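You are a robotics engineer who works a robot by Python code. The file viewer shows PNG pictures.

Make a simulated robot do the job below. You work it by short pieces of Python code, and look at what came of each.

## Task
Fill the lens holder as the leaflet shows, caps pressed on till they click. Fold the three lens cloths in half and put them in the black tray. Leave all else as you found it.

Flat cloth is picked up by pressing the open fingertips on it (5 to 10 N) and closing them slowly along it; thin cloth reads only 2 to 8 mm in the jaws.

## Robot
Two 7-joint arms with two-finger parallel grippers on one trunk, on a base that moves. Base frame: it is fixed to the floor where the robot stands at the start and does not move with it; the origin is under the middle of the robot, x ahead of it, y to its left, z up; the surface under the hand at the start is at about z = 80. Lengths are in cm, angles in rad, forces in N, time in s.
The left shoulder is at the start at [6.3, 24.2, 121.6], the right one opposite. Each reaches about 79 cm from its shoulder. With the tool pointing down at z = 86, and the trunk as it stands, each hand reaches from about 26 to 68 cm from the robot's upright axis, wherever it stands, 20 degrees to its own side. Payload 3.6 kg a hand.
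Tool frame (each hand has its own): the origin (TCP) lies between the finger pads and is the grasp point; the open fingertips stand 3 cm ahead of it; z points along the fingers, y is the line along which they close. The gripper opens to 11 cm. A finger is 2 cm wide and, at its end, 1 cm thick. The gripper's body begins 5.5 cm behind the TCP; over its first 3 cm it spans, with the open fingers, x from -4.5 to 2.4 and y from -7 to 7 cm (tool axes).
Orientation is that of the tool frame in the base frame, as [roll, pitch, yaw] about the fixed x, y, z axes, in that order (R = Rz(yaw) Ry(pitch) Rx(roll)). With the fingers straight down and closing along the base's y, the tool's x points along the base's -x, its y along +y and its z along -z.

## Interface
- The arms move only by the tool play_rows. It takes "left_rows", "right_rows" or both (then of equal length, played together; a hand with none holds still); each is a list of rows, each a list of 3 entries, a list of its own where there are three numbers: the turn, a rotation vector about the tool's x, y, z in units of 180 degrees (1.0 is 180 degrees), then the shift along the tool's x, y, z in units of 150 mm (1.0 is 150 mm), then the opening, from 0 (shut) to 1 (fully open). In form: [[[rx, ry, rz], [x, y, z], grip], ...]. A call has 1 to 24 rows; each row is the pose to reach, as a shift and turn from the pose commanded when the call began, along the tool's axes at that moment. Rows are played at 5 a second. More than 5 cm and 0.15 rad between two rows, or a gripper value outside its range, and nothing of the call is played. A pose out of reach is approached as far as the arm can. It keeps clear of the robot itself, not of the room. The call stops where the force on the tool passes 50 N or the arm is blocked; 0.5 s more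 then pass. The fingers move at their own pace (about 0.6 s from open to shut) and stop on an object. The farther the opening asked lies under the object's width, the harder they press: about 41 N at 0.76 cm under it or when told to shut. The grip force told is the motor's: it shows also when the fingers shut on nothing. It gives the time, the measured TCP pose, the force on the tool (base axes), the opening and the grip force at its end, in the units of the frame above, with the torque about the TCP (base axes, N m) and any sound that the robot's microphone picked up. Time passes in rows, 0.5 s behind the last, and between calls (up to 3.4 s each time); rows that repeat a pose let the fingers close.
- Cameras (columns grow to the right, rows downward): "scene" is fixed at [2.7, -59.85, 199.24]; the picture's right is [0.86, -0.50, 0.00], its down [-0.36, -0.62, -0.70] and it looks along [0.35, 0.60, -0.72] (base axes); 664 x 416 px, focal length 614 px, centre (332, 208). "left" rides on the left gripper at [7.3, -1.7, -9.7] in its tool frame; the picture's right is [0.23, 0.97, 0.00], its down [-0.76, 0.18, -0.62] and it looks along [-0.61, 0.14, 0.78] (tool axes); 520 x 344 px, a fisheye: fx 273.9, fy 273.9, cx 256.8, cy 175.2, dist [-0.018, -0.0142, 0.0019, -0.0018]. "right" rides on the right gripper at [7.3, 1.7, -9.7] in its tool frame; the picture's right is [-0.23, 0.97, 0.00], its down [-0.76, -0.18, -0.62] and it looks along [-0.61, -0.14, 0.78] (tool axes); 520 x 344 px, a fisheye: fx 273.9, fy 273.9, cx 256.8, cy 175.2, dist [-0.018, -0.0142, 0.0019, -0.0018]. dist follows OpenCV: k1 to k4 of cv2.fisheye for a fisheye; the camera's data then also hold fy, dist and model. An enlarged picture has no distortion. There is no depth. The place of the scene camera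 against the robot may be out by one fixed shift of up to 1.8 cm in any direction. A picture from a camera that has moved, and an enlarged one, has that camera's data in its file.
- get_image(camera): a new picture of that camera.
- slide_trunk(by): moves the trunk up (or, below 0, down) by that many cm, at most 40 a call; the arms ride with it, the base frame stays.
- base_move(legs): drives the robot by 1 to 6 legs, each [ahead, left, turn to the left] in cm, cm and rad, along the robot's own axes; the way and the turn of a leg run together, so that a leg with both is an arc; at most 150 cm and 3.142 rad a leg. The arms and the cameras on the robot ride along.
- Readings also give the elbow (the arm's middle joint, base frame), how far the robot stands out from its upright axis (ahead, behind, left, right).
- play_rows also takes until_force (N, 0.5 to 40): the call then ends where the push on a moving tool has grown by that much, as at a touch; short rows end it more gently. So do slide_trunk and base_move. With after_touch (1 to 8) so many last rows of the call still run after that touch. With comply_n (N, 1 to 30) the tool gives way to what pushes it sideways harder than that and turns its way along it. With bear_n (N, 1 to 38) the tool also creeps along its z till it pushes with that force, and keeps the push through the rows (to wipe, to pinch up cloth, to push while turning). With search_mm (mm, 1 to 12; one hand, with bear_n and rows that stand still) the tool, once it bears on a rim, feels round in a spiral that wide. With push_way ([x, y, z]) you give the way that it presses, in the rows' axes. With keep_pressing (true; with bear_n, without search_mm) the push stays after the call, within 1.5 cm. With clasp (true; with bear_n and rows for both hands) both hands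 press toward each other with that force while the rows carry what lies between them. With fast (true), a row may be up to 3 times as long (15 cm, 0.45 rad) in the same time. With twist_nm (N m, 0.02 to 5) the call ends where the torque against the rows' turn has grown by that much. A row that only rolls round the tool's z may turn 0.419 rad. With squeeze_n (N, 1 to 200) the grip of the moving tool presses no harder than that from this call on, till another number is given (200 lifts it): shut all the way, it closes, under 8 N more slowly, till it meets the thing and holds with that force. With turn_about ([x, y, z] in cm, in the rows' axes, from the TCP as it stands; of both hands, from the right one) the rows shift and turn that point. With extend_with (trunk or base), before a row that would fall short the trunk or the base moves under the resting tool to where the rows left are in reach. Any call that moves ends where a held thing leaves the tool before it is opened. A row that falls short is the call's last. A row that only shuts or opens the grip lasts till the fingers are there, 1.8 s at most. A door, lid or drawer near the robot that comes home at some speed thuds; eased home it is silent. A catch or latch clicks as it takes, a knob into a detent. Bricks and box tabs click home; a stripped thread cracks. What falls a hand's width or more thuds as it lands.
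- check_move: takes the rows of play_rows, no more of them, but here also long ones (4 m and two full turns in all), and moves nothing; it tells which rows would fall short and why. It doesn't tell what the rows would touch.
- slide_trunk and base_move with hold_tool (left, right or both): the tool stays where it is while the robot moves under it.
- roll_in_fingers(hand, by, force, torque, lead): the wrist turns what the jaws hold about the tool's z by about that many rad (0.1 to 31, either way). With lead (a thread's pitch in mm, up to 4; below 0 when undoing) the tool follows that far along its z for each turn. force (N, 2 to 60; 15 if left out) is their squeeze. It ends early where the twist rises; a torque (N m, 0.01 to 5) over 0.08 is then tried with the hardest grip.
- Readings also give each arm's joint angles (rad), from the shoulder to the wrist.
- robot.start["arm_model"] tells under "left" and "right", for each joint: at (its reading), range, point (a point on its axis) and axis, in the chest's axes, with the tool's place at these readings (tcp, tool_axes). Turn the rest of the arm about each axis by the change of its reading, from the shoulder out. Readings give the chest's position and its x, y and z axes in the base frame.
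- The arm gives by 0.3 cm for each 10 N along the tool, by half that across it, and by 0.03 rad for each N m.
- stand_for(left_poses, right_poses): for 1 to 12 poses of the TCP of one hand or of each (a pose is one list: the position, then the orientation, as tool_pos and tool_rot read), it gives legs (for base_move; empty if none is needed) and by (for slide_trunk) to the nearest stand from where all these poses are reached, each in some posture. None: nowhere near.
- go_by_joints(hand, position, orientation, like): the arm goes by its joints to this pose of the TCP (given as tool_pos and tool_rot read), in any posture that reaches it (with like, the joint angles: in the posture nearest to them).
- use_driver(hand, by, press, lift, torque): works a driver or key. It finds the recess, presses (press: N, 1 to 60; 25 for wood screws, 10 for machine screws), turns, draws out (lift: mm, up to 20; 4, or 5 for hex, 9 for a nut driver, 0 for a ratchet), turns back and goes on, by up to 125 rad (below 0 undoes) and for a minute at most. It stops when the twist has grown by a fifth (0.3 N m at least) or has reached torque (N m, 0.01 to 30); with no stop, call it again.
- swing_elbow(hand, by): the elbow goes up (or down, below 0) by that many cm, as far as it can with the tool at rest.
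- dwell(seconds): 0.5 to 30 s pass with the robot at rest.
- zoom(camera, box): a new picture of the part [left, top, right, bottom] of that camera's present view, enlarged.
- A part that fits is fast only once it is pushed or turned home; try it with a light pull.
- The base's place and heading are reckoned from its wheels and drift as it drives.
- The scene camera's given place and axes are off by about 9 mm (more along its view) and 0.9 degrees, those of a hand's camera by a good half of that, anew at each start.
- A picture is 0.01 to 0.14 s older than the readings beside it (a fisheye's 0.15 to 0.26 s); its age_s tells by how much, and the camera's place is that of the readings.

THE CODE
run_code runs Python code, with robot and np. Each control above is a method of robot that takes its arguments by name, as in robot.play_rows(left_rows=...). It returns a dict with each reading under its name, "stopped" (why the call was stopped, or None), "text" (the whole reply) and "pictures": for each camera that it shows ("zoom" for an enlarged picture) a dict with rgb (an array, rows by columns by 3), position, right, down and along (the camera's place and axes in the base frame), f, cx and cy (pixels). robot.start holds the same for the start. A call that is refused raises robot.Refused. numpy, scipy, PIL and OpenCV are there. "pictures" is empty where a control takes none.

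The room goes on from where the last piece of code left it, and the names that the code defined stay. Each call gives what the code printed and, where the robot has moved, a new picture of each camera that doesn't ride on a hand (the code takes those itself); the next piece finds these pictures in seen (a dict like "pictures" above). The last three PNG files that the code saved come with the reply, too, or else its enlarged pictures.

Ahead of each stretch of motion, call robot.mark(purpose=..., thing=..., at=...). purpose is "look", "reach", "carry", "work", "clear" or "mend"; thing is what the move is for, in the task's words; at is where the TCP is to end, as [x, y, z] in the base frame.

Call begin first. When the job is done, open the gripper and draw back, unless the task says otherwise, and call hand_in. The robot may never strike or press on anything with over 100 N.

Request:
begin()

```text
The code runs in /workdir/runs/start0.
time: 0.0
left_tool_pos: [27.38, 33.91, 112.26]
left_tool_rot: [-3.142, -0.007, 3.137]
left_ft_force: [0.0, 0.0, 0.0]
left_moment: [0.0, 0.0, 0.0]
left_grip_width: 11.0
left_gripper_force: 0.0
left_joint angles: [0.974, 1.506, -0.398, 2.477, 2.838, -2.412, 1.915]
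left_elbow: [10.5, 55.19, 121.59]
right_tool_pos: [50.0, -38.58, 108.2]
right_tool_rot: [-3.139, 0.005, -3.138]
right_ft_force: [0.0, 0.0, 0.0]
right_moment: [0.0, 0.0, 0.0]
right_grip_width: 11.0
right_gripper_force: 0.1
right_joint angles: [1.564, 1.052, -1.213, 1.592, 2.337, -2.286, 1.347]
right_elbow: [24.09, -49.9, 120.39]
trunk travel left (down, up): [-33.2, 43.1]
robot x, y, heading: [0.04, 0.29, 0.004]
stands out: [55.0, 27.0, 62.0, 57.0]
chest position: [4.39, -0.01, 121.83]
chest axes: [[0.9927, 0.0, -0.1209], [0.0, 1.0, 0.0], [0.1209, 0.0, 0.9927]]
at 0 s; pictures: scene
```

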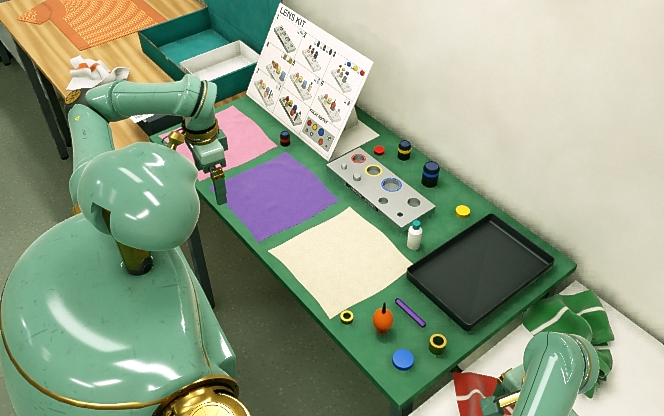

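```python
from PIL import Image
import numpy as np
def save(p,name,scale=1):
    im=Image.fromarray(p['rgb'])
    if scale!=1: im=im.resize((int(im.width*scale),int(im.height*scale)),Image.LANCZOS)
    im.save(name)
print(robot.start.keys())
print({k:v for k,v in robot.start['pictures']['scene'].items() if k!='rgb'})
print(robot.start['arm_model'])
z=robot.zoom(camera='scene',box=[235,0,395,165])
p=z['pictures']['zoom']; print(p['rgb'].shape,{k:v for k,v in p.items() if k!='rgb'})
save(p,'leaf.png')
z=robot.zoom(camera='scene',box=[310,120,490,260]); save(z['pictures']['zoom'],'holder.png')
z=robot.zoom(camera='scene',box=[310,260,490,400]); save(z['pictures']['zoom'],'front.png')
```

```text
dict_keys(['stopped', 'text', 'time', 'left_tool_pos', 'left_tool_rot', 'left_ft_force', 'left_moment', 'left_grip_width', 'left_gripper_force', 'left_joint angles', 'left_elbow', 'right_tool_pos', 'right_tool_rot', 'right_ft_force', 'right_moment', 'right_grip_width', 'right_gripper_force', 'right_joint angles', 'right_elbow', 'trunk travel left (down, up)', 'robot x, y, heading', 'stands out', 'chest position', 'chest axes', 'pictures', 'arm_model'])
{'position': array([  2.7 , -59.85, 199.24]), 'right': array([ 0.8642, -0.5031,  0.    ]), 'down': array([-0.36  , -0.6185, -0.6985]), 'along': array([ 0.3514,  0.6036, -0.7156]), 'f': 613.8, 'cx': 332.0, 'cy': 208.0, 'age_s': 0.059}
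{'left': {'at': [0.97337, 1.5057, -0.39741, 2.47697, 2.83738, -2.41135, 1.9148], 'range': [[-1.15192, 2.96706], [-0.40143, 2.56563], [-2.56563, 2.56563], [0.03491, 2.51327], [-2.86234, 2.86234], [-2.86234, 2.86234], [-3.00197, 3.00197]], 'point': [[1.95, 17.37, 0.02], [1.95, 24.17, 0.02], [2.45, 33.51, -0.32], [6.07, 55.23, 0.47], [12.46, 49.58, 5.02], [21.75, 33.9, 12.18], [22.38, 33.9, 6.71]], 'axis': [[0.0, -1.0, 0.0], [0.5621, 0.0, 0.8271], [-0.0538, -0.9979, 0.0366], [0.5435, -0.06, -0.8373], [-0.4742, 0.8011, -0.3653], [-0.8659, 0.2957, 0.4034], [-0.1148, -0.0001, 0.9934]], 'slides': [False, False, False, False, False, False, False], 'tcp': [23.93, 33.9, -6.7], 'tool_axes': [[-0.9934, 0.0046, -0.1148], [0.0045, 1.0, 0.0006], [0.1148, 0.0001, -0.9934]]}, 'right': {'at': [1.56399, 1.05278, -1.21248, 1.59244, 2.337, -2.28621, 1.34705], 'range': [[-1.15192, 2.96706], [-0.40143, 2.56563], [-2.56563, 2.56563], [0.03491, 2.51327], [-2.86234, 2.86234], [-2.86234, 2.86234], [-3.00197, 3.00197]], 'point': [[1.95, -17.37, 0.02], [1.95, -24.17, 0.02], [6.58, -32.3, -0.01], [19.77, -49.93, 0.93], [28.69, -47.99, 4.13], [44.45, -38.54, 10.89], [45.15, -38.55, 5.44]], 'axis': [[0.0, -1.0, 0.0], [-0.0064, 0.0, -1.0], [0.4951, -0.8688, -0.0032], [-0.2987, -0.1736, 0.9384], [0.8049, 0.4824, 0.3455], [0.9019, -0.1902, -0.388], [0.1273, -0.003, -0.9919]], 'slides': [False, False, False, False, False, False, False], 'tcp': [46.87, -38.6, -7.95], 'tool_axes': [[-0.9919, -0.0042, -0.1273], [-0.0038, 1.0, -0.0036], [0.1273, -0.003, -0.9919]]}}
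(416, 664, 3) {'position': array([  2.7 , -59.85, 199.24]), 'right': array([ 0.8642, -0.5031,  0.    ]), 'down': array([-0.36  , -0.6185, -0.6985]), 'along': array([ 0.3514,  0.6036, -0.7156]), 'f': 1547.6, 'cx': 374.9, 'cy': 524.4, 'age_s': 0.059}
at 0 s; pictures: leaf.png, holder.png, front.png
```

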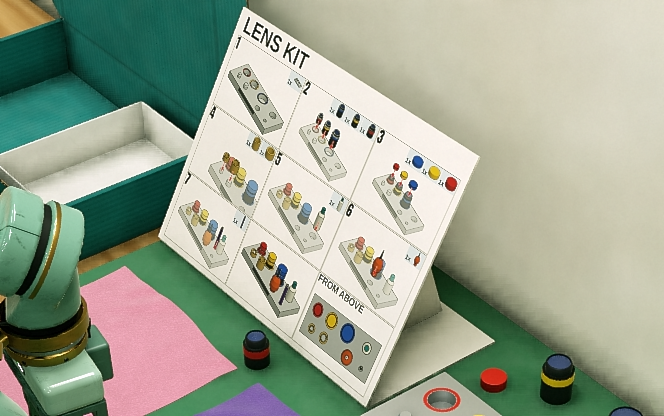

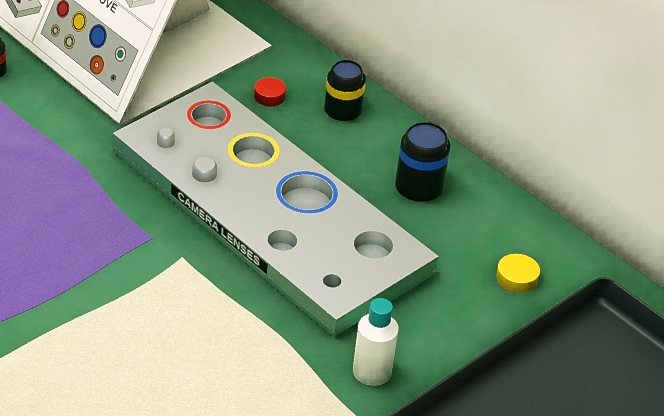

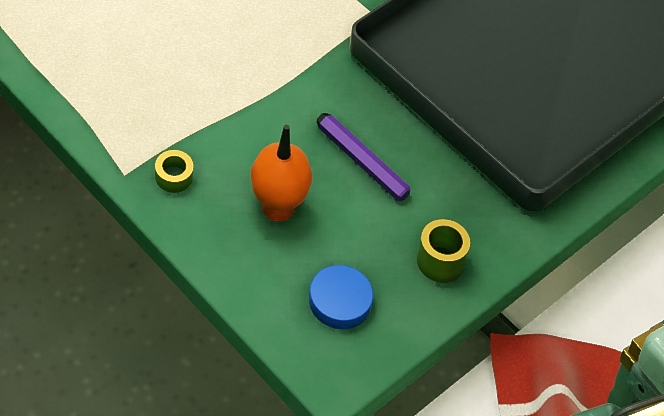

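```python
import cv2
cam0=robot.start['pictures']['scene']
def zoomp(camera,box):
    return robot.zoom(camera=camera,box=box)['pictures']['zoom']
def ray(p,u,v):
    if p.get('model')=='fisheye' or 'dist' in p:
        K=np.array([[p['f'],0,p['cx']],[0,p.get('fy',p['f']),p['cy']],[0,0,1]],float)
        x,y=cv2.fisheye.undistortPoints(np.array([[[u,v]]],float),K,np.array(p['dist'],float))[0,0]
    else:
        x,y=(u-p['cx'])/p['f'],(v-p['cy'])/p['f']
    d=x*np.array(p['right'])+y*np.array(p['down'])+np.array(p['along'])
    return d/np.linalg.norm(d)
def onz(p,u,v,z):
    d=ray(p,u,v); o=np.array(p['position']); return o+d*(z-o[2])/d[2]
def proj(p,X):
    X=np.atleast_2d(np.array(X,float))-np.array(p['position'])
    c=np.stack([X@np.array(p['right']),X@np.array(p['down']),X@np.array(p['along'])],1)
    if 'dist' in p:
        r=np.hypot(c[:,0],c[:,1]); th=np.arctan2(r,c[:,2]); k=p['dist']
        td=th*(1+k[0]*th**2+k[1]*th**4+k[2]*th**6+k[3]*th**8); s=td/np.maximum(r,1e-9)
        return np.stack([p['f']*c[:,0]*s+p['cx'],p.get('fy',p['f'])*c[:,1]*s+p['cy']],1)
    return np.stack([p['f']*c[:,0]/c[:,2]+p['cx'],p['f']*c[:,1]/c[:,2]+p['cy']],1)
# leaflet corners in the first zoom
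pz=zoomp('scene',[235,0,395,165])
cs=[(245,6),(480,155),(366,405),(159,237)]
rays=[ray(pz,*c) for c in cs]
W,H=1500,1500
acc=np.zeros((H,W,3));wt=np.zeros((H,W,1))
for box in ([240,0,340,62],[290,25,390,87],[240,45,340,107],[285,70,385,132],[270,105,370,167],[240,80,340,142]):
    q=zoomp('scene',box)
    pts=proj(q,[np.array(q['position'])+100*r for r in rays]).astype(np.float32)
    M=cv2.getPerspectiveTransform(pts,np.float32([[0,0],[W,0],[W,H],[0,H]]))
    im=cv2.warpPerspective(q['rgb'],M,(W,H),flags=cv2.INTER_CUBIC).astype(float)
    m=np.zeros(q['rgb'].shape[:2],np.float32);m[3:-3,3:-3]=1
    w=cv2.warpPerspective(m,M,(W,H))[...,None]
    acc+=im*w;wt+=w
L=(acc/np.maximum(wt,1e-6)).clip(0,255).astype(np.uint8)
Image.fromarray(L).resize((1400,1400)).save('leaf_rect.png')
```

```text
at 0 s; pictures: leaf_rect.png
```

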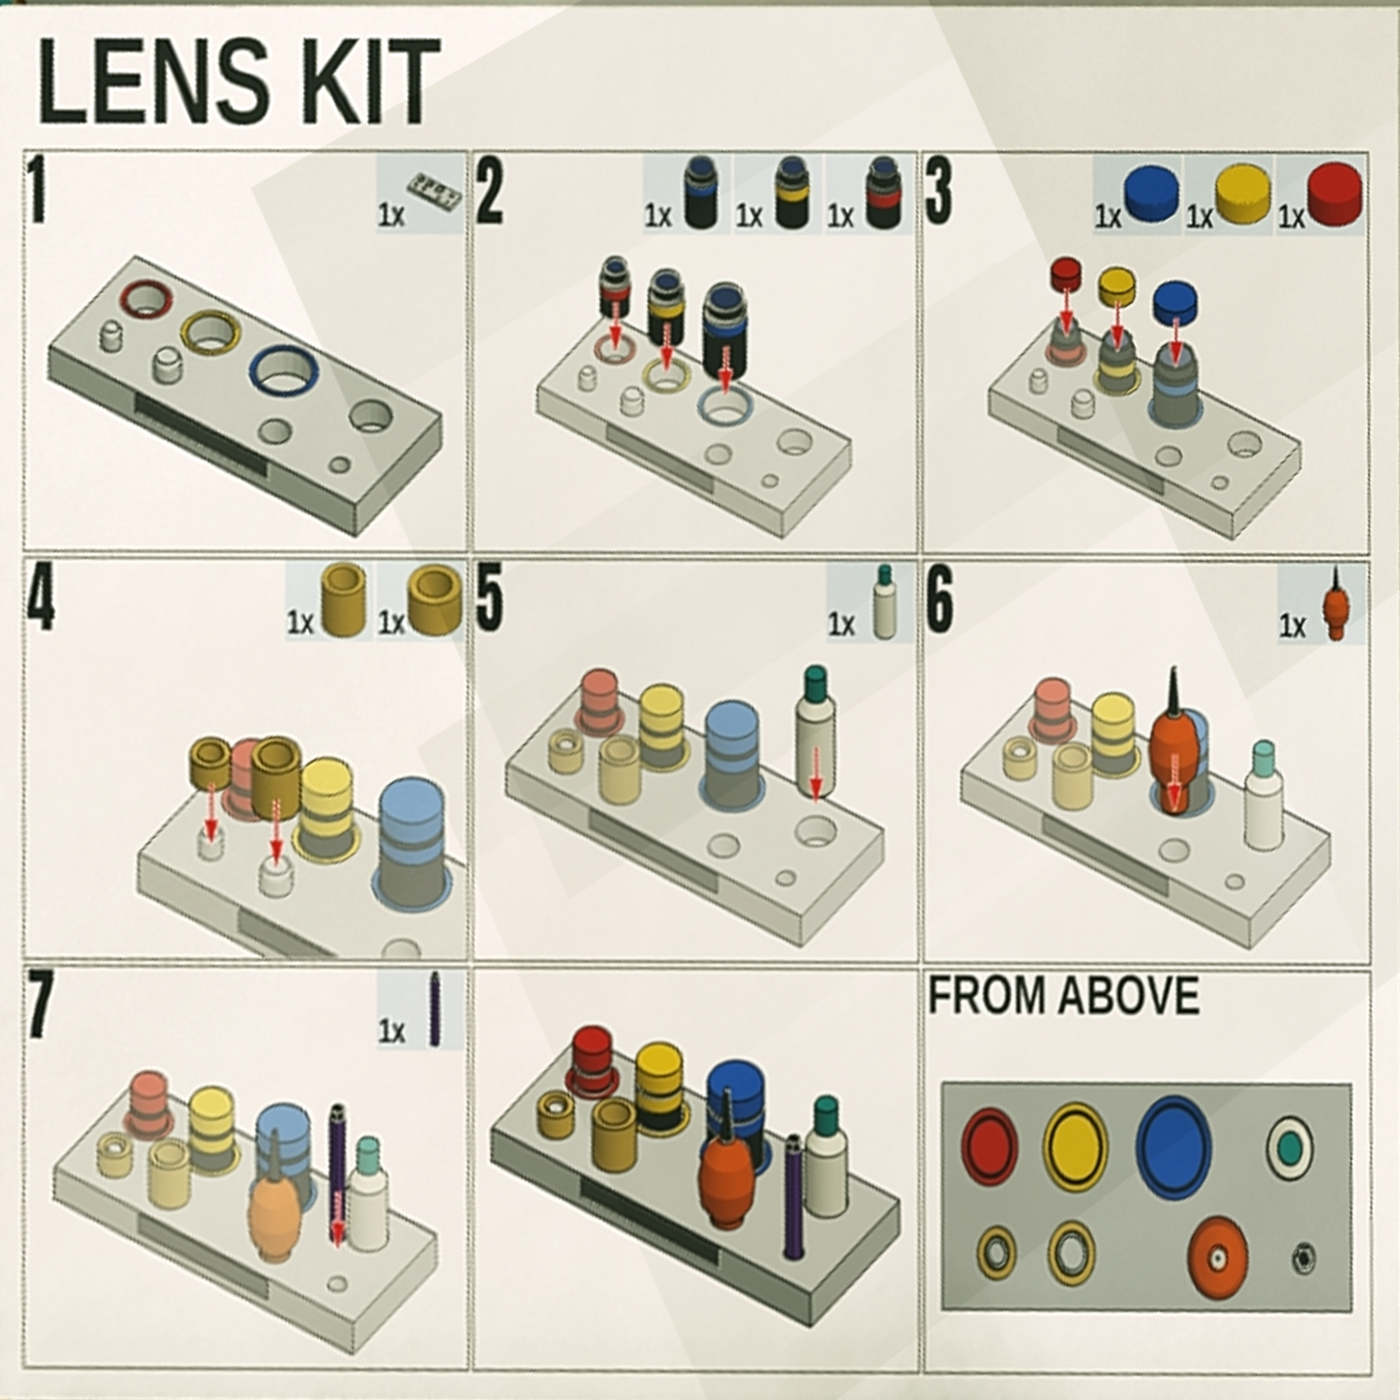

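```python
def img(c):
    return robot.get_image(camera=c)['pictures'][c]
l0=img('left'); r0=img('right'); s0=img('scene')
print({k:v for k,v in l0.items() if k!='rgb'})
save(l0,'l.png',2); save(r0,'r.png',2); save(s0,'s.png',2)
for n,uv in dict(tabFR=(399,402),tabBR=(577,266),cream=(333,318),bluecap=(403,361),trayc=(480,272),holder=(380,190),purple=(272,195),pink=(225,140),redlens=(285,143)).items():
    print(n,onz(s0,*uv,80).round(1))
```

```text
{'position': array([ 20.1 ,  32.31, 122.1 ]), 'right': array([-2.243e-01,  9.746e-01,  1.000e-04]), 'down': array([0.7665, 0.1764, 0.6175]), 'along': array([ 0.6018,  0.1385, -0.7865]), 'f': 273.9, 'cx': 256.8, 'cy': 175.2, 'fy': 273.9, 'dist': array([-0.018 , -0.0142,  0.0019, -0.0018]), 'model': 'fisheye', 'age_s': 0.25}
tabFR [ 45.  -14.9  80. ]
tabBR [103.7  -7.3  80. ]
cream [43.6  9.9 80. ]
bluecap [51.2 -7.4 80. ]
trayc [81.7  3.3 80. ]
holder [76.4 40.1 80. ]
purple [49.4 53.4 80. ]
pink [47.7 82.1 80. ]
redlens [62.8 71.7 80. ]
at 0 s; pictures: l.png, r.png, s.png
```

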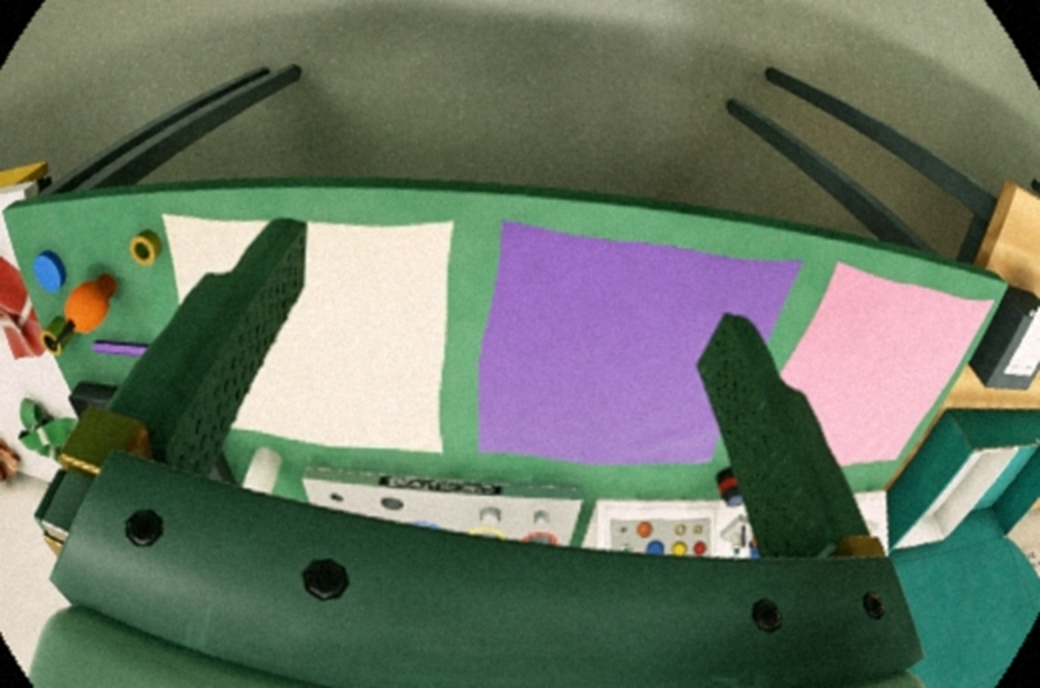

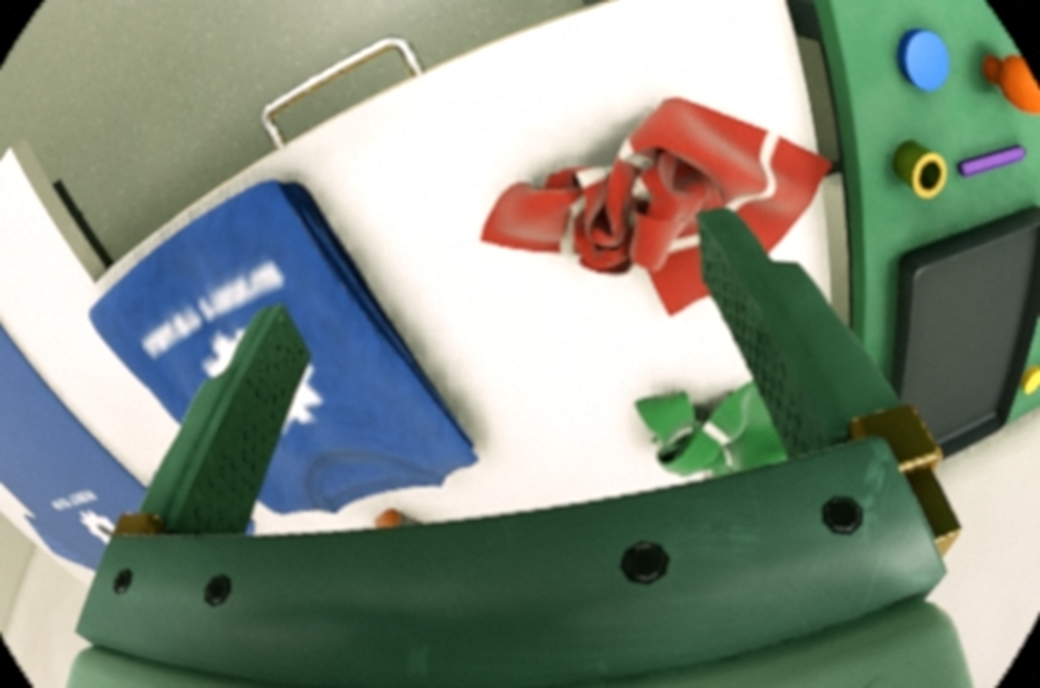

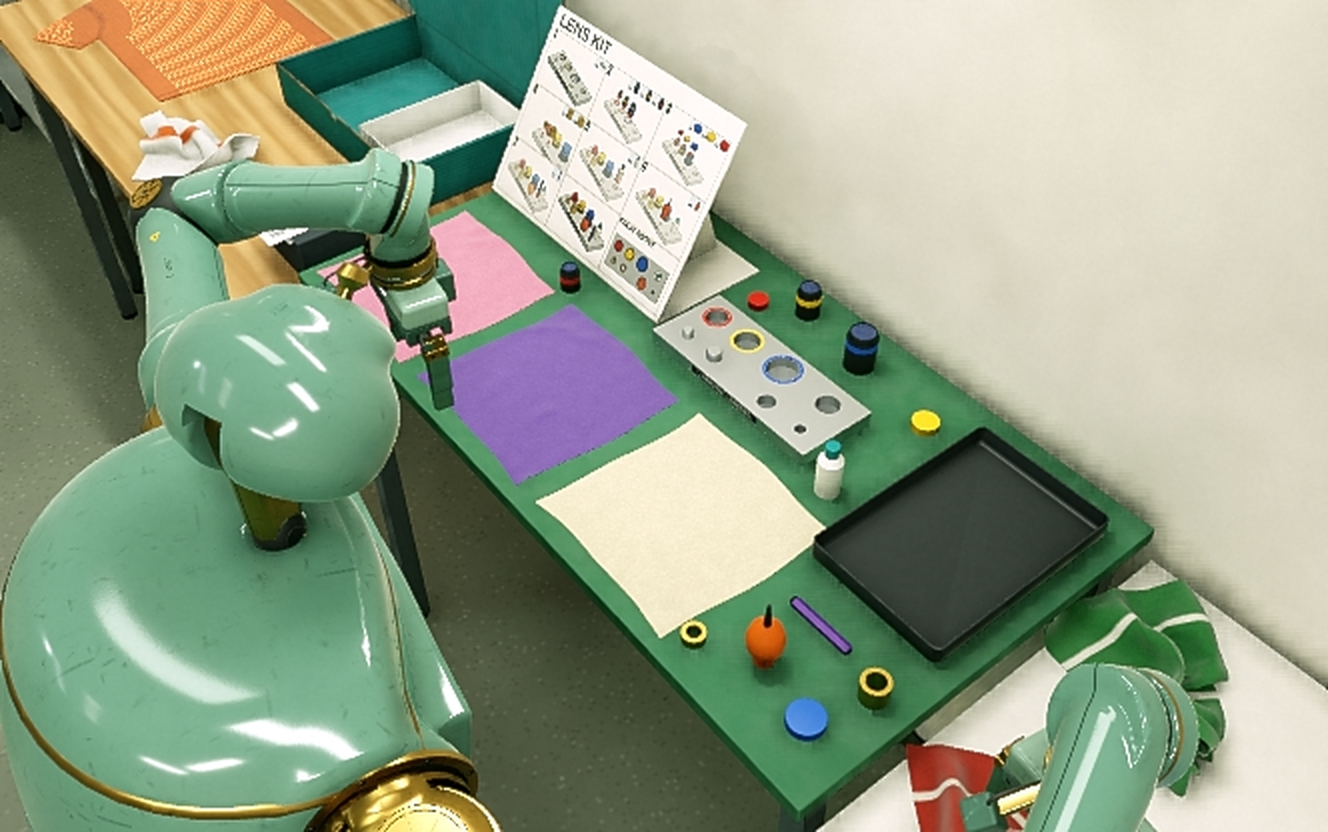

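```python
def tri(obs):
    A=np.zeros((3,3));b=np.zeros(3)
    for p,u,v in obs:
        d=ray(p,u,v);o=np.array(p['position']);M=np.eye(3)-np.outer(d,d);A+=M;b+=M@o
    X=np.linalg.solve(A,b)
    res=[np.linalg.norm(np.cross(X-np.array(p['position']),ray(p,u,v))) for p,u,v in obs]
    return X,np.round(res,2)
pairs={'creamFR':((659,636),(163,214)),'creamFL':((536,502),(453,222)),'creamBL':((700,413),(442,452)),'purFR':((519,484),(503,221)),'purBR':((678,400),(479,451)),'pinkBL':((467,212),(897,459)),'tabFR':((797,810),(6,208)),'ring':((693,632),(143,248)),'bcap':((806,718),(48,271))}
for k,(a,b) in pairs.items():
    X,r=tri([(s0,a[0]/2-.25,a[1]/2-.25),(l0,b[0]/2-.25,b[1]/2-.25)]);print(k,X.round(1),r)
for k,(a,b) in {'bcap':((806,718),(925,59)),'tube':((876,682),(929,174))}.items():
    X,r=tri([(s0,a[0]/2-.25,a[1]/2-.25),(r0,b[0]/2-.25,b[1]/2-.25)]);print('R',k,X.round(1),r)
def topview(ps,z,x0,x1,y0,y1,s=10,grid=5):
    # image: up = +x, left = +y
    xs=x1-(np.arange(int((x1-x0)*s))+.5)/s; ys=y1-(np.arange(int((y1-y0)*s))+.5)/s
    XX,YY=np.meshgrid(xs,ys,indexing='ij')
    P=np.stack([XX.ravel(),YY.ravel(),np.full(XX.size,z)],1)
    out=np.zeros(XX.shape+(3,),np.uint8)
    if isinstance(ps,dict): ps=[ps]
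    for p in ps:
        uv=proj(p,P).astype(np.float32).reshape(XX.shape+(2,))
        im=cv2.remap(p['rgb'],uv[...,0],uv[...,1],cv2.INTER_CUBIC)
        h,w=p['rgb'].shape[:2]
        m=(uv[...,0]>1)&(uv[...,0]<w-2)&(uv[...,1]>1)&(uv[...,1]<h-2)
        out[m]=im[m]
    if grid:
        o=out.copy()
        for x in np.arange(np.ceil(x0/grid)*grid,x1,grid):
            r=int((x1-x)*s);cv2.line(o,(0,r),(o.shape[1],r),(255,255,255),1);cv2.putText(out,'%g'%x,(2,r-2),0,.45,(255,0,0),1);cv2.putText(o,'%g'%x,(2,r-2),0,.45,(255,0,0),1)
        for y in np.arange(np.ceil(y0/grid)*grid,y1,grid):
            c=int((y1-y)*s);cv2.line(o,(c,0),(c,o.shape[0]),(255,255,255),1);cv2.putText(out,'%g'%y,(c+2,12),0,.45,(255,0,0),1);cv2.putText(o,'%g'%y,(c+2,12),0,.45,(255,0,0),1)
        out=(0.7*out+0.3*o).astype(np.uint8)
    return out
sz=[s0]+[zoomp('scene',[x,y,x+220,y+138]) for x in (150,300,400) for y in (70,180,277)]
Image.fromarray(topview(sz,80,25,110,-20,105,11)).save('top.png')
Image.fromarray(topview(l0,80,25,110,-20,105,11)).save('topl.png')
```

```text
creamFR [40.7  7.  85.6] [0.24 0.24]
creamFL [37.8 31.7 85. ] [0.14 0.14]
creamBL [63.  34.6 85.1] [0.06 0.06]
purFR [37.1 35.4 84.9] [0.3 0.3]
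purBR [61.9 38.2 85. ] [0.03 0.03]
pinkBL [54.3 90.7 85.5] [0.71 0.71]
tabFR [ 42.5 -17.2  84.8] [0.34 0.34]
ring [43.8  5.  86.6] [0.29 0.29]
bcap [48.6 -9.8 86.1] [0.33 0.33]
R bcap [49.  -9.6 85.8] [0.08 0.08]
R tube [ 56.9 -10.7  88.2] [0.02 0.02]
at 0 s; pictures: top.png, topl.png
```

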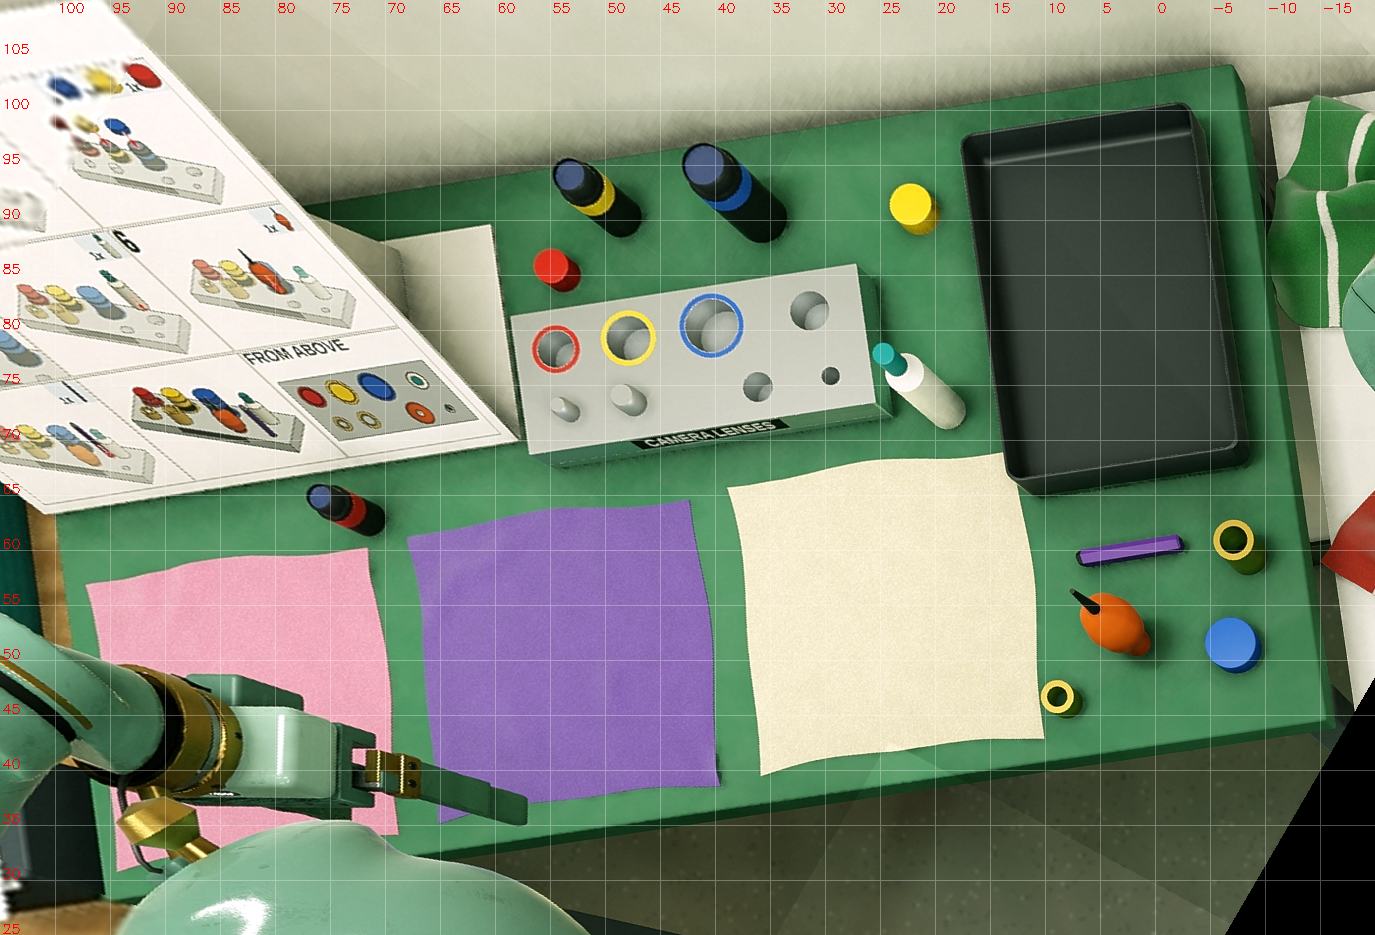

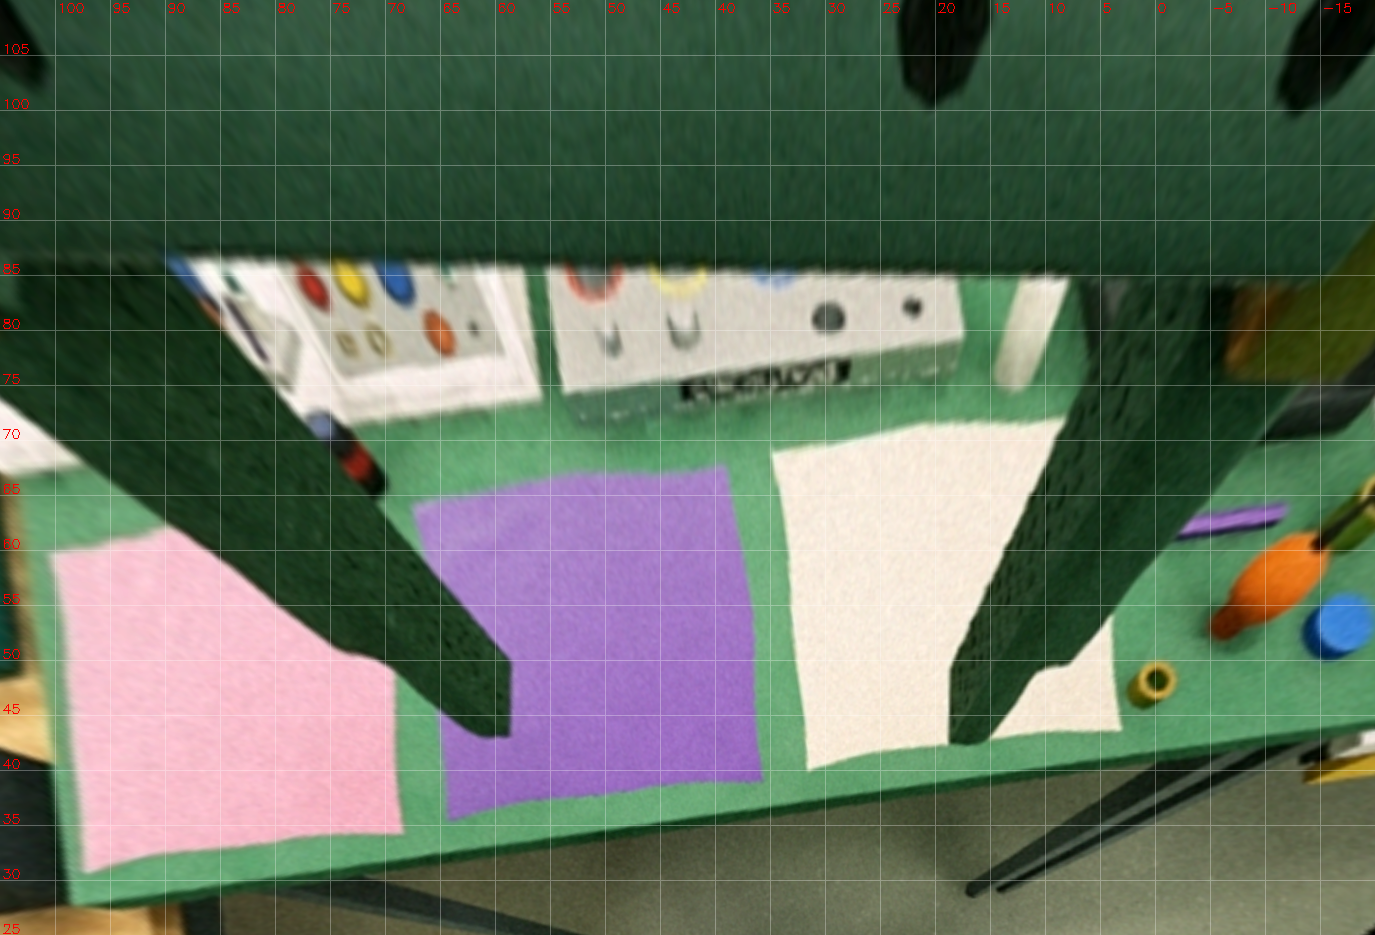

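```python
Image.fromarray(topview(sz,85,25,105,-20,100,12)).save('top.png')
def tile(ps,cols,sc=1.0):
    ims=[cv2.resize(p['rgb'] if isinstance(p,dict) else p,None,fx=sc,fy=sc,interpolation=cv2.INTER_CUBIC) for p in ps]
    h=max(i.shape[0] for i in ims);w=max(i.shape[1] for i in ims)
    rows=(len(ims)+cols-1)//cols
    o=np.zeros((rows*h,cols*w,3),np.uint8)
    for k,i in enumerate(ims): o[(k//cols)*h:(k//cols)*h+i.shape[0],(k%cols)*w:(k%cols)*w+i.shape[1]]=i
    return o
def zc(u,v,w=83,cam='scene'):
    h=w*416/664
    return zoomp(cam,[u-w/2,v-h/2,u+w/2,v+h/2])
Z={'redlens':zc(285,139),'backs':zc(410,160),'holdL':zc(362,170),'holdR':zc(400,205),'bottle':zc(435,228),'blower':zc(372,315),'bluecap':zc(420,350),'pen':zc(412,315)}
Image.fromarray(tile([Z[k] for k in ['redlens','backs','holdL','holdR']],2)).save('a.png')
Image.fromarray(tile([Z[k] for k in ['bottle','blower','bluecap','pen']],2)).save('b.png')
print(Z['pen']['f'])
```

```text
4910.5
at 0 s; pictures: top.png, a.png, b.png
```

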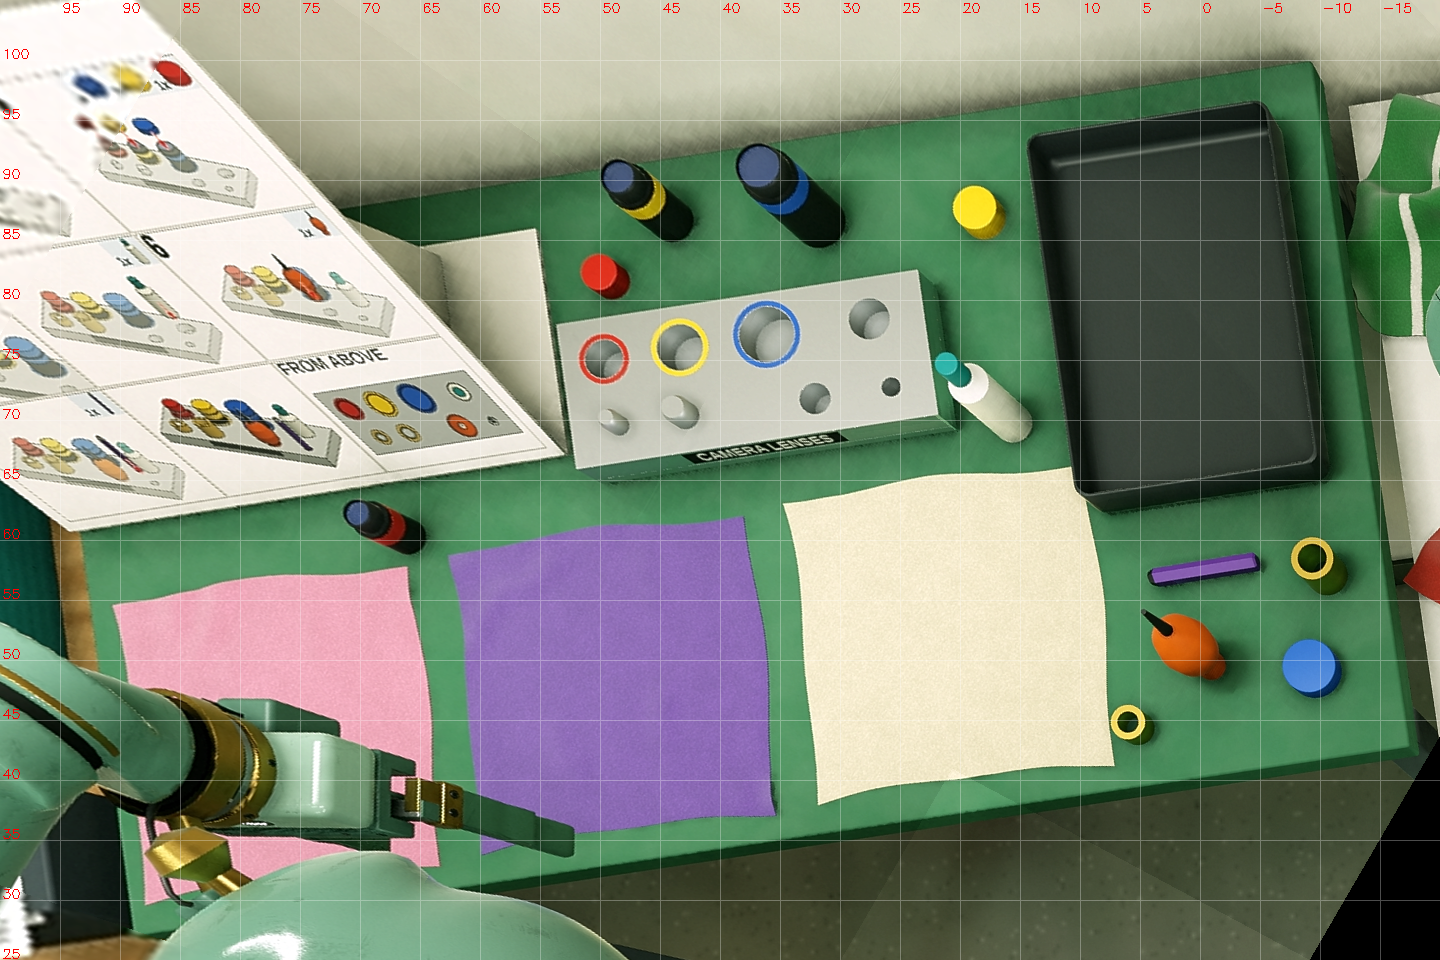

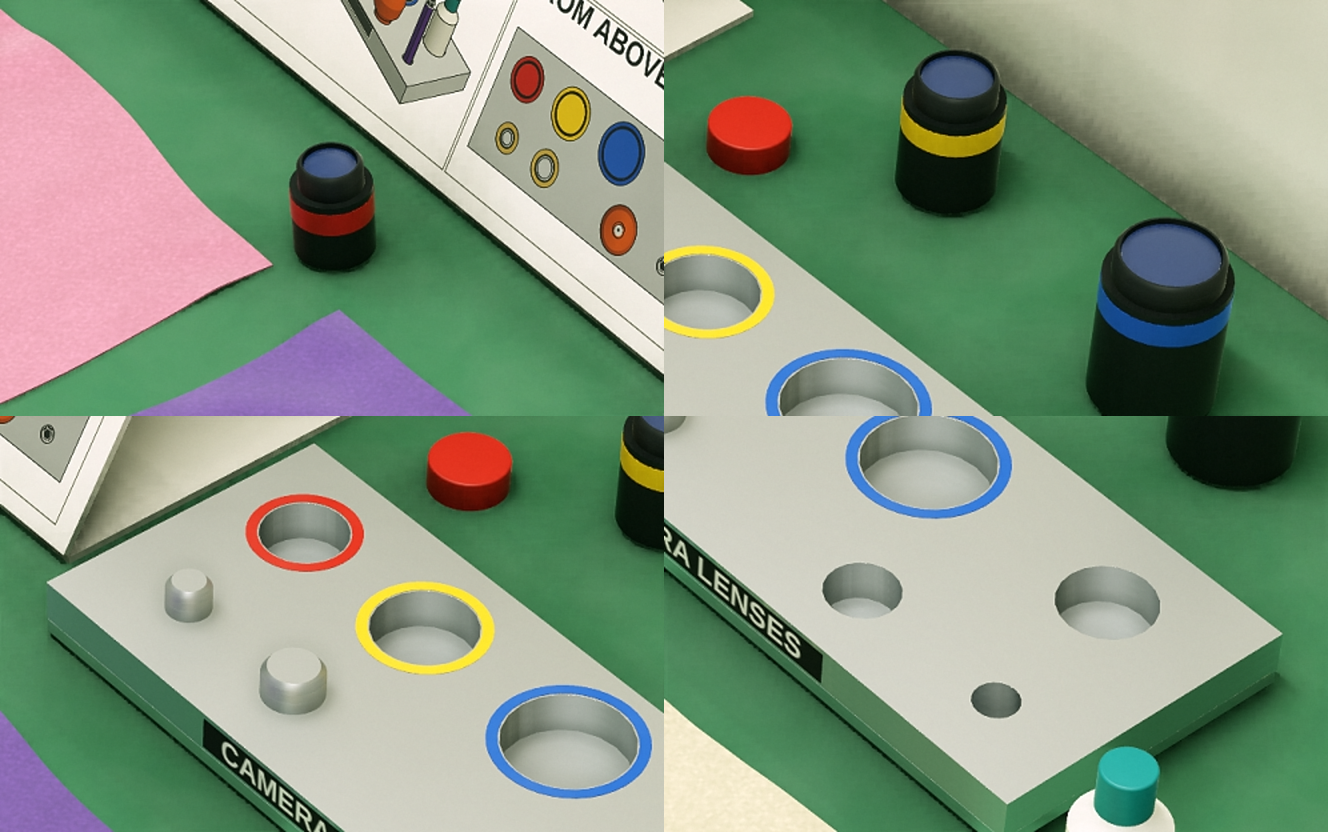

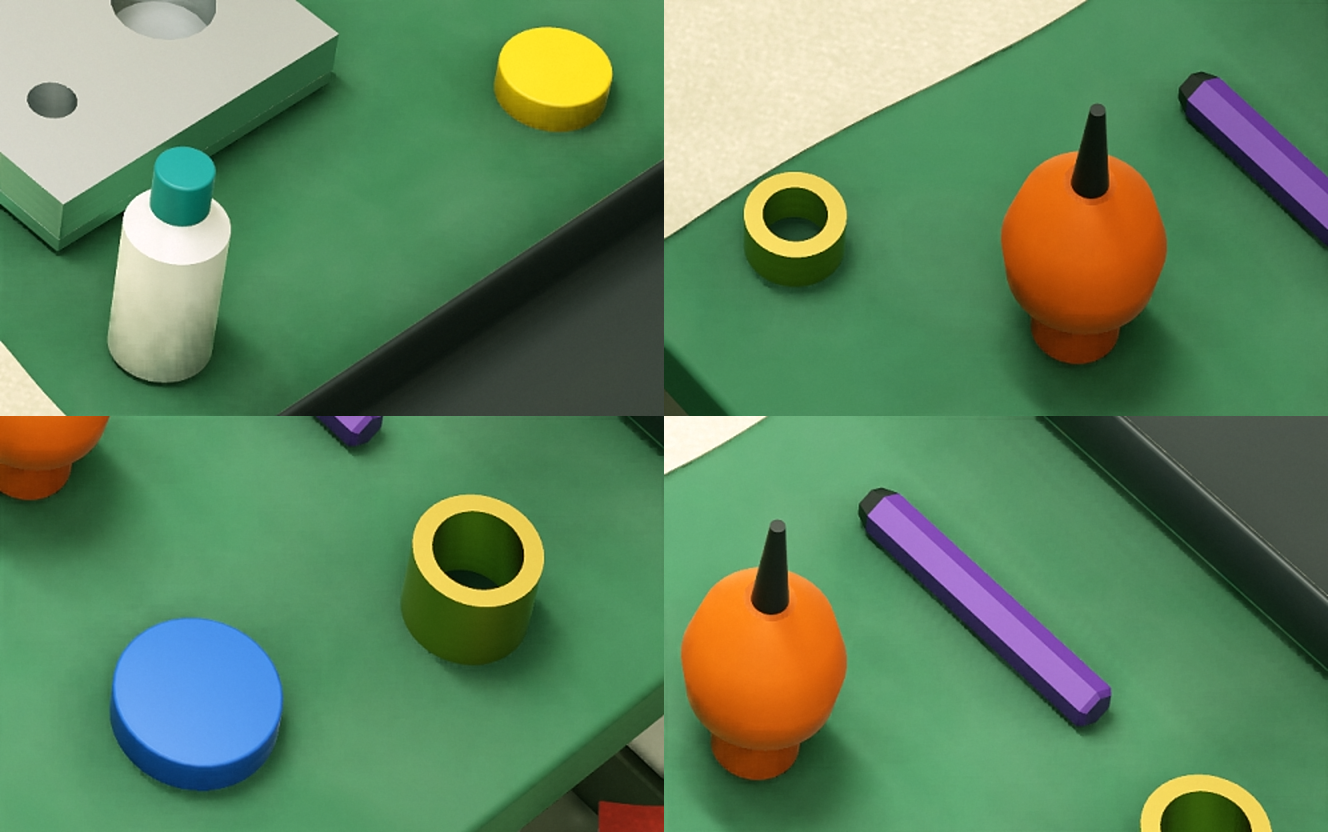

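```python
ZT=85.0
def cyl(p,bot,wpx,top,zb=ZT):
    o=np.array(p['position']); B=onz(p,*bot,zb)
    dep=(B-o)@np.array(p['along']); r=wpx/2*dep/p['f']
    h=(B-o)[:2]; h/=np.linalg.norm(h); C=B[:2]+r*h
    d=ray(p,*top); t=((C-o[:2])@d[:2])/(d[:2]@d[:2]); T=o+t*d
    return C.round(2),round(2*r,2),round(T[2]-zb,2),(T[:2]-C).round(2)
print('redlens',cyl(Z['redlens'],(335,271),83,(330.5,162)))
print('yellens',cyl(Z['backs'],(282,214),104,(293,76)))
print('redcap',cyl(Z['backs'],(84,175),85,(86,121)))
print('bottle',cyl(Z['bottle'],(157,383),106,(185,169)))
print('yelcap',cyl(Z['bottle'],(549,132),115,(555,67)))
print('smalltube',cyl(Z['blower'],(130,287),101,(131.5,214.5)))
print('blower',cyl(Z['blower'],(409,364),87,(434,109)))
print('bluecap',cyl(Z['bluecap'],(190,375),170,(197,268)))
print('bigtube',cyl(Z['bluecap'],(463,248),130,(478,134)))
q=zc(430,174); print('bluelens top',onz(q,332,208,85))
Z['bluelens']=q
# holder height from its near corner
pR=Z['holdR']; pB=Z['bottle']
Bc=onz(pB,60,251,ZT); d=ray(pB,63,204); o=np.array(pB['position']); t=((Bc-o)[:2]@d[:2])/(d[:2]@d[:2]); print('holder corner',Bc,(o+t*d))
ZH=(o+t*d)[2]
pL=Z['holdL']
for n,p,uv,w in [('red',pL,(305,117),92),('yel',pL,(425,211.5),112),('blue',pL,(569,325.5),140),('bottle',pR,(443.5,186.5),105),('blower',pR,(198.5,174.5),80),('pen',pR,(332.5,284),50),('peg1',pL,(189,190),49),('peg2',pL,(293,275),68)]:
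    X=onz(p,*uv,ZH); print(n,X.round(2),round(w*((X-o)@p['along'])/p['f'],2))
print('pen',onz(Z['pen'],208,85,85.6),onz(Z['pen'],432,296,85.6))
# leaflet
A=onz(pz,366,405,ZT);B=onz(pz,159,237,ZT);print('leaflet bottom',A,B)
e=(B-A)/np.linalg.norm(B-A)
for uv,P0 in [((480,155),A),((245,6),B)]:
    d=ray(pz,*uv);t=((P0-o)@e)/(d@e);print('top',o+t*d)
for u in (100,180,260,340): print('floor',onz(l0,u,2,0).round(0))
dn=[-3.1416,0,3.1416+0.144]
print(robot.stand_for(right_poses=[[86.5,43.7,91]+dn,[57,-10.5,90]+dn,[73,47,92]+dn,[81.5,49,88.5]+dn])['text'])
print(robot.stand_for(left_poses=[[86.5,43.7,91]+dn,[60,66,90]+dn,[73,47,92]+dn,[81.5,49,88.5]+dn])['text'])
save(q,'a.png'); save(zoomp('scene',[0,150,400,416]),'b.png',1.5)
```

```text
redlens (array([60.19, 65.89]), np.float64(2.99), np.float64(3.79), array([ 0.1 , -0.05]))
yellens (array([86.73, 43.83]), np.float64(3.66), np.float64(4.75), array([-0.12,  0.09]))
redcap (array([81.59, 48.88]), np.float64(3.01), np.float64(1.22), array([-0.05,  0.04]))
bottle (array([69.79, 15.43]), np.float64(3.23), np.float64(7.86), array([-0.07,  0.06]))
yelcap (array([87.03, 17.76]), np.float64(3.68), np.float64(1.1), array([-0.17,  0.19]))
smalltube (array([44.32,  5.09]), np.float64(2.77), np.float64(1.44), array([-0.02,  0.01]))
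blower (array([49.56, -1.05]), np.float64(2.35), np.float64(10.1), array([-0.04,  0.03]))
bluecap (array([49.18, -9.82]), np.float64(4.39), np.float64(1.56), array([-0.19,  0.18]))
bigtube (array([ 57.3 , -10.84]), np.float64(3.43), np.float64(2.79), array([-0.19,  0.21]))
bluelens top [88.65601959 34.24371632 85.        ]
holder corner [69.24586663 20.17070494 85.        ] [69.18352242 20.22246883 87.15896246]
red [73.72 47.49 87.16] 3.18
yel [74.67 41.32 87.16] 3.8
blue [75.74 34.2  87.16] 4.64
bottle [77.   25.84 87.16] 3.38
blower [70.49 30.27 87.16] 2.58
pen [71.44 24.06 87.16] 1.58
peg1 [68.31 46.28 87.16] 1.67
peg2 [69.13 40.88 87.16] 2.28
pen [56.5454477   3.68913442 85.6       ] [57.84668365 -5.17706121 85.6       ]
leaflet bottom [67.30410232 53.09552789 85.        ] [60.74643376 93.92598096 85.        ]
top [ 82.51860401  55.53908783 110.91602034]
top [ 75.84683594  96.35121568 111.0460081 ]
floor [ 30. -41.   0.]
floor [29.  0.  0.]
floor [23. 34.  0.]
floor [13. 68.  0.]
legs: [[22.5, 30.0, 0.0], [0.0, 0.0, 1.047]]
by: 0.0
legs: [[30.0, 15.0, 0.0]]
by: 0.0
at 0 s; pictures: scene, a.png, b.png
```

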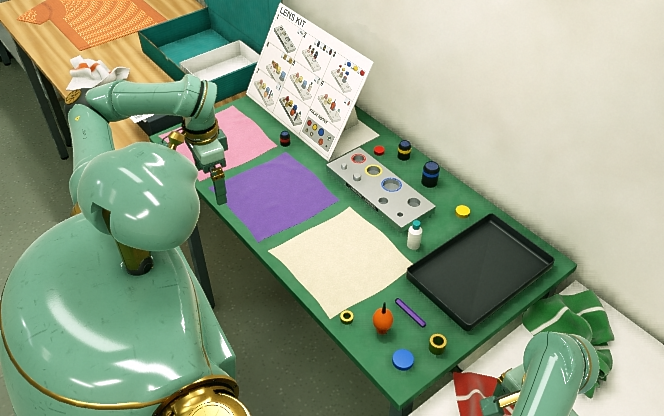

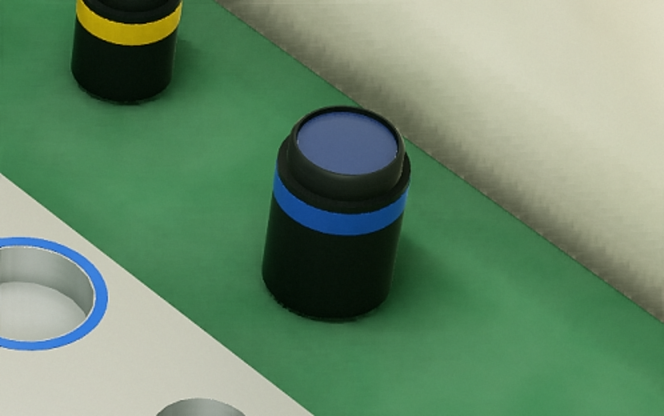

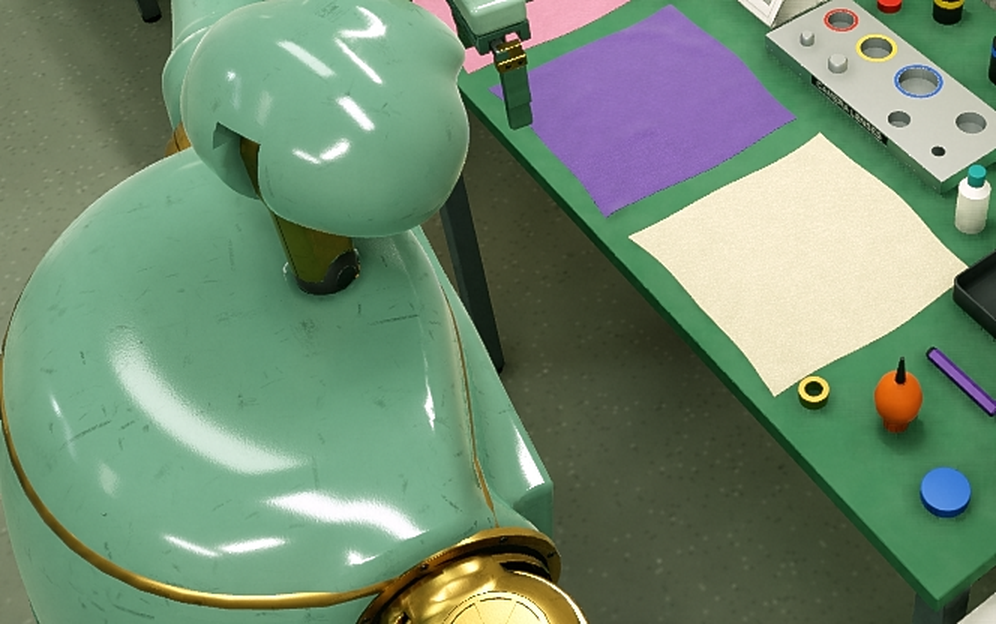

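```python
from scipy.spatial.transform import Rotation as Rot, Slerp
print('bluelens',cyl(Z['bluelens'],(322,322),138,(348,143)))
ST={}
def upd(r):
    for k,v in r.items():
        if k not in('pictures','text'): ST[k]=v
    return r
upd(robot.start)
def pose(h): return np.array(ST[h+'_tool_pos'],float),Rot.from_euler('xyz',ST[h+'_tool_rot'])
def Rd(yaw=0,tilt=0,roll=0):
    # fingers down; yaw about z; tilt>0: fingers point ahead (away from the camera side)
    return Rot.from_euler('z',yaw)*Rot.from_euler('x',roll)*Rot.from_euler('y',-tilt)*Rot.from_matrix(np.diag([-1.,1,-1]))
def row(P0,R0,P,R,g):
    return [((R0.inv()*R).as_rotvec()/np.pi).tolist(),(R0.inv().apply(np.array(P)-P0)/15).tolist(),float(np.clip(g,0,1))]
def P6(P,R): return list(map(float,P))+R.as_euler('xyz').tolist()
def chk(h,poses):
    P0,R0=pose(h)
    return robot.check_move(**{h+'_rows':[row(P0,R0,P,R,1) for P,R in poses]})
r=chk('left',[([35,10,100],Rd())]+[([x,0,88],Rd()) for x in (40,35,30,27,24,21,18,15)])
print(r['text']); print(r.keys())
for x in (62,66,70,74,78,82):
    print(x,chk('left',[([x,24,90],Rd())])['text'])
```

```text
bluelens (array([86.54, 31.55]), np.float64(4.63), np.float64(6.0), array([-0.05,  0.04]))
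left hand would fall short: row 6, 7, 8, 9 (row 6: the arm would meet the robot's body; short by 2.8 cm and 0.0 rad; the last pose is in reach with the trunk moved by 20.0 cm; with extend_with the robot looks for a place from which the rows are in reach)
dict_keys(['stopped', 'text', 'left hand would fall short', 'pictures'])
62 every row is in reach
66 left hand would fall short: row 1 (row 1: the arm is stretched; short by 0.7 cm and 0.0 rad; the last pose is in reach with the trunk moved by -15.0 cm; with extend_with the robot looks for a place from which the rows are in reach)
70 left hand would fall short: row 1 (row 1: the arm is stretched; short by 4.9 cm and 0.0 rad; the last pose is in reach with the trunk moved by -10.0 cm; with extend_with the robot looks for a place from which the rows are in reach)
74 left hand would fall short: row 1 (row 1: the arm is stretched; short by 9.0 cm and 0.0 rad; the last pose is in reach with the trunk moved by -25.0 cm; with extend_with the robot looks for a place from which the rows are in reach)
78 left hand would fall short: row 1 (row 1: the arm is stretched; short by 13.2 cm and 0.0 rad; no clear posture reaches the last pose from here; it does with the base 10.0 cm ahead and 0.0 to the left and the trunk moved by -30.0; with extend_with the robot looks for a place from which the rows are in reach)
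82 left hand would fall short: row 1 (row 1: the arm is stretched; short by 17.3 cm and 0.0 rad; no clear posture reaches the last pose from here; it does with the base 20.0 cm ahead and 0.0 to the left and the trunk moved by -15.0; with extend_with the robot looks for a place from which the rows are in reach)
at 0 s; pictures: scene
```

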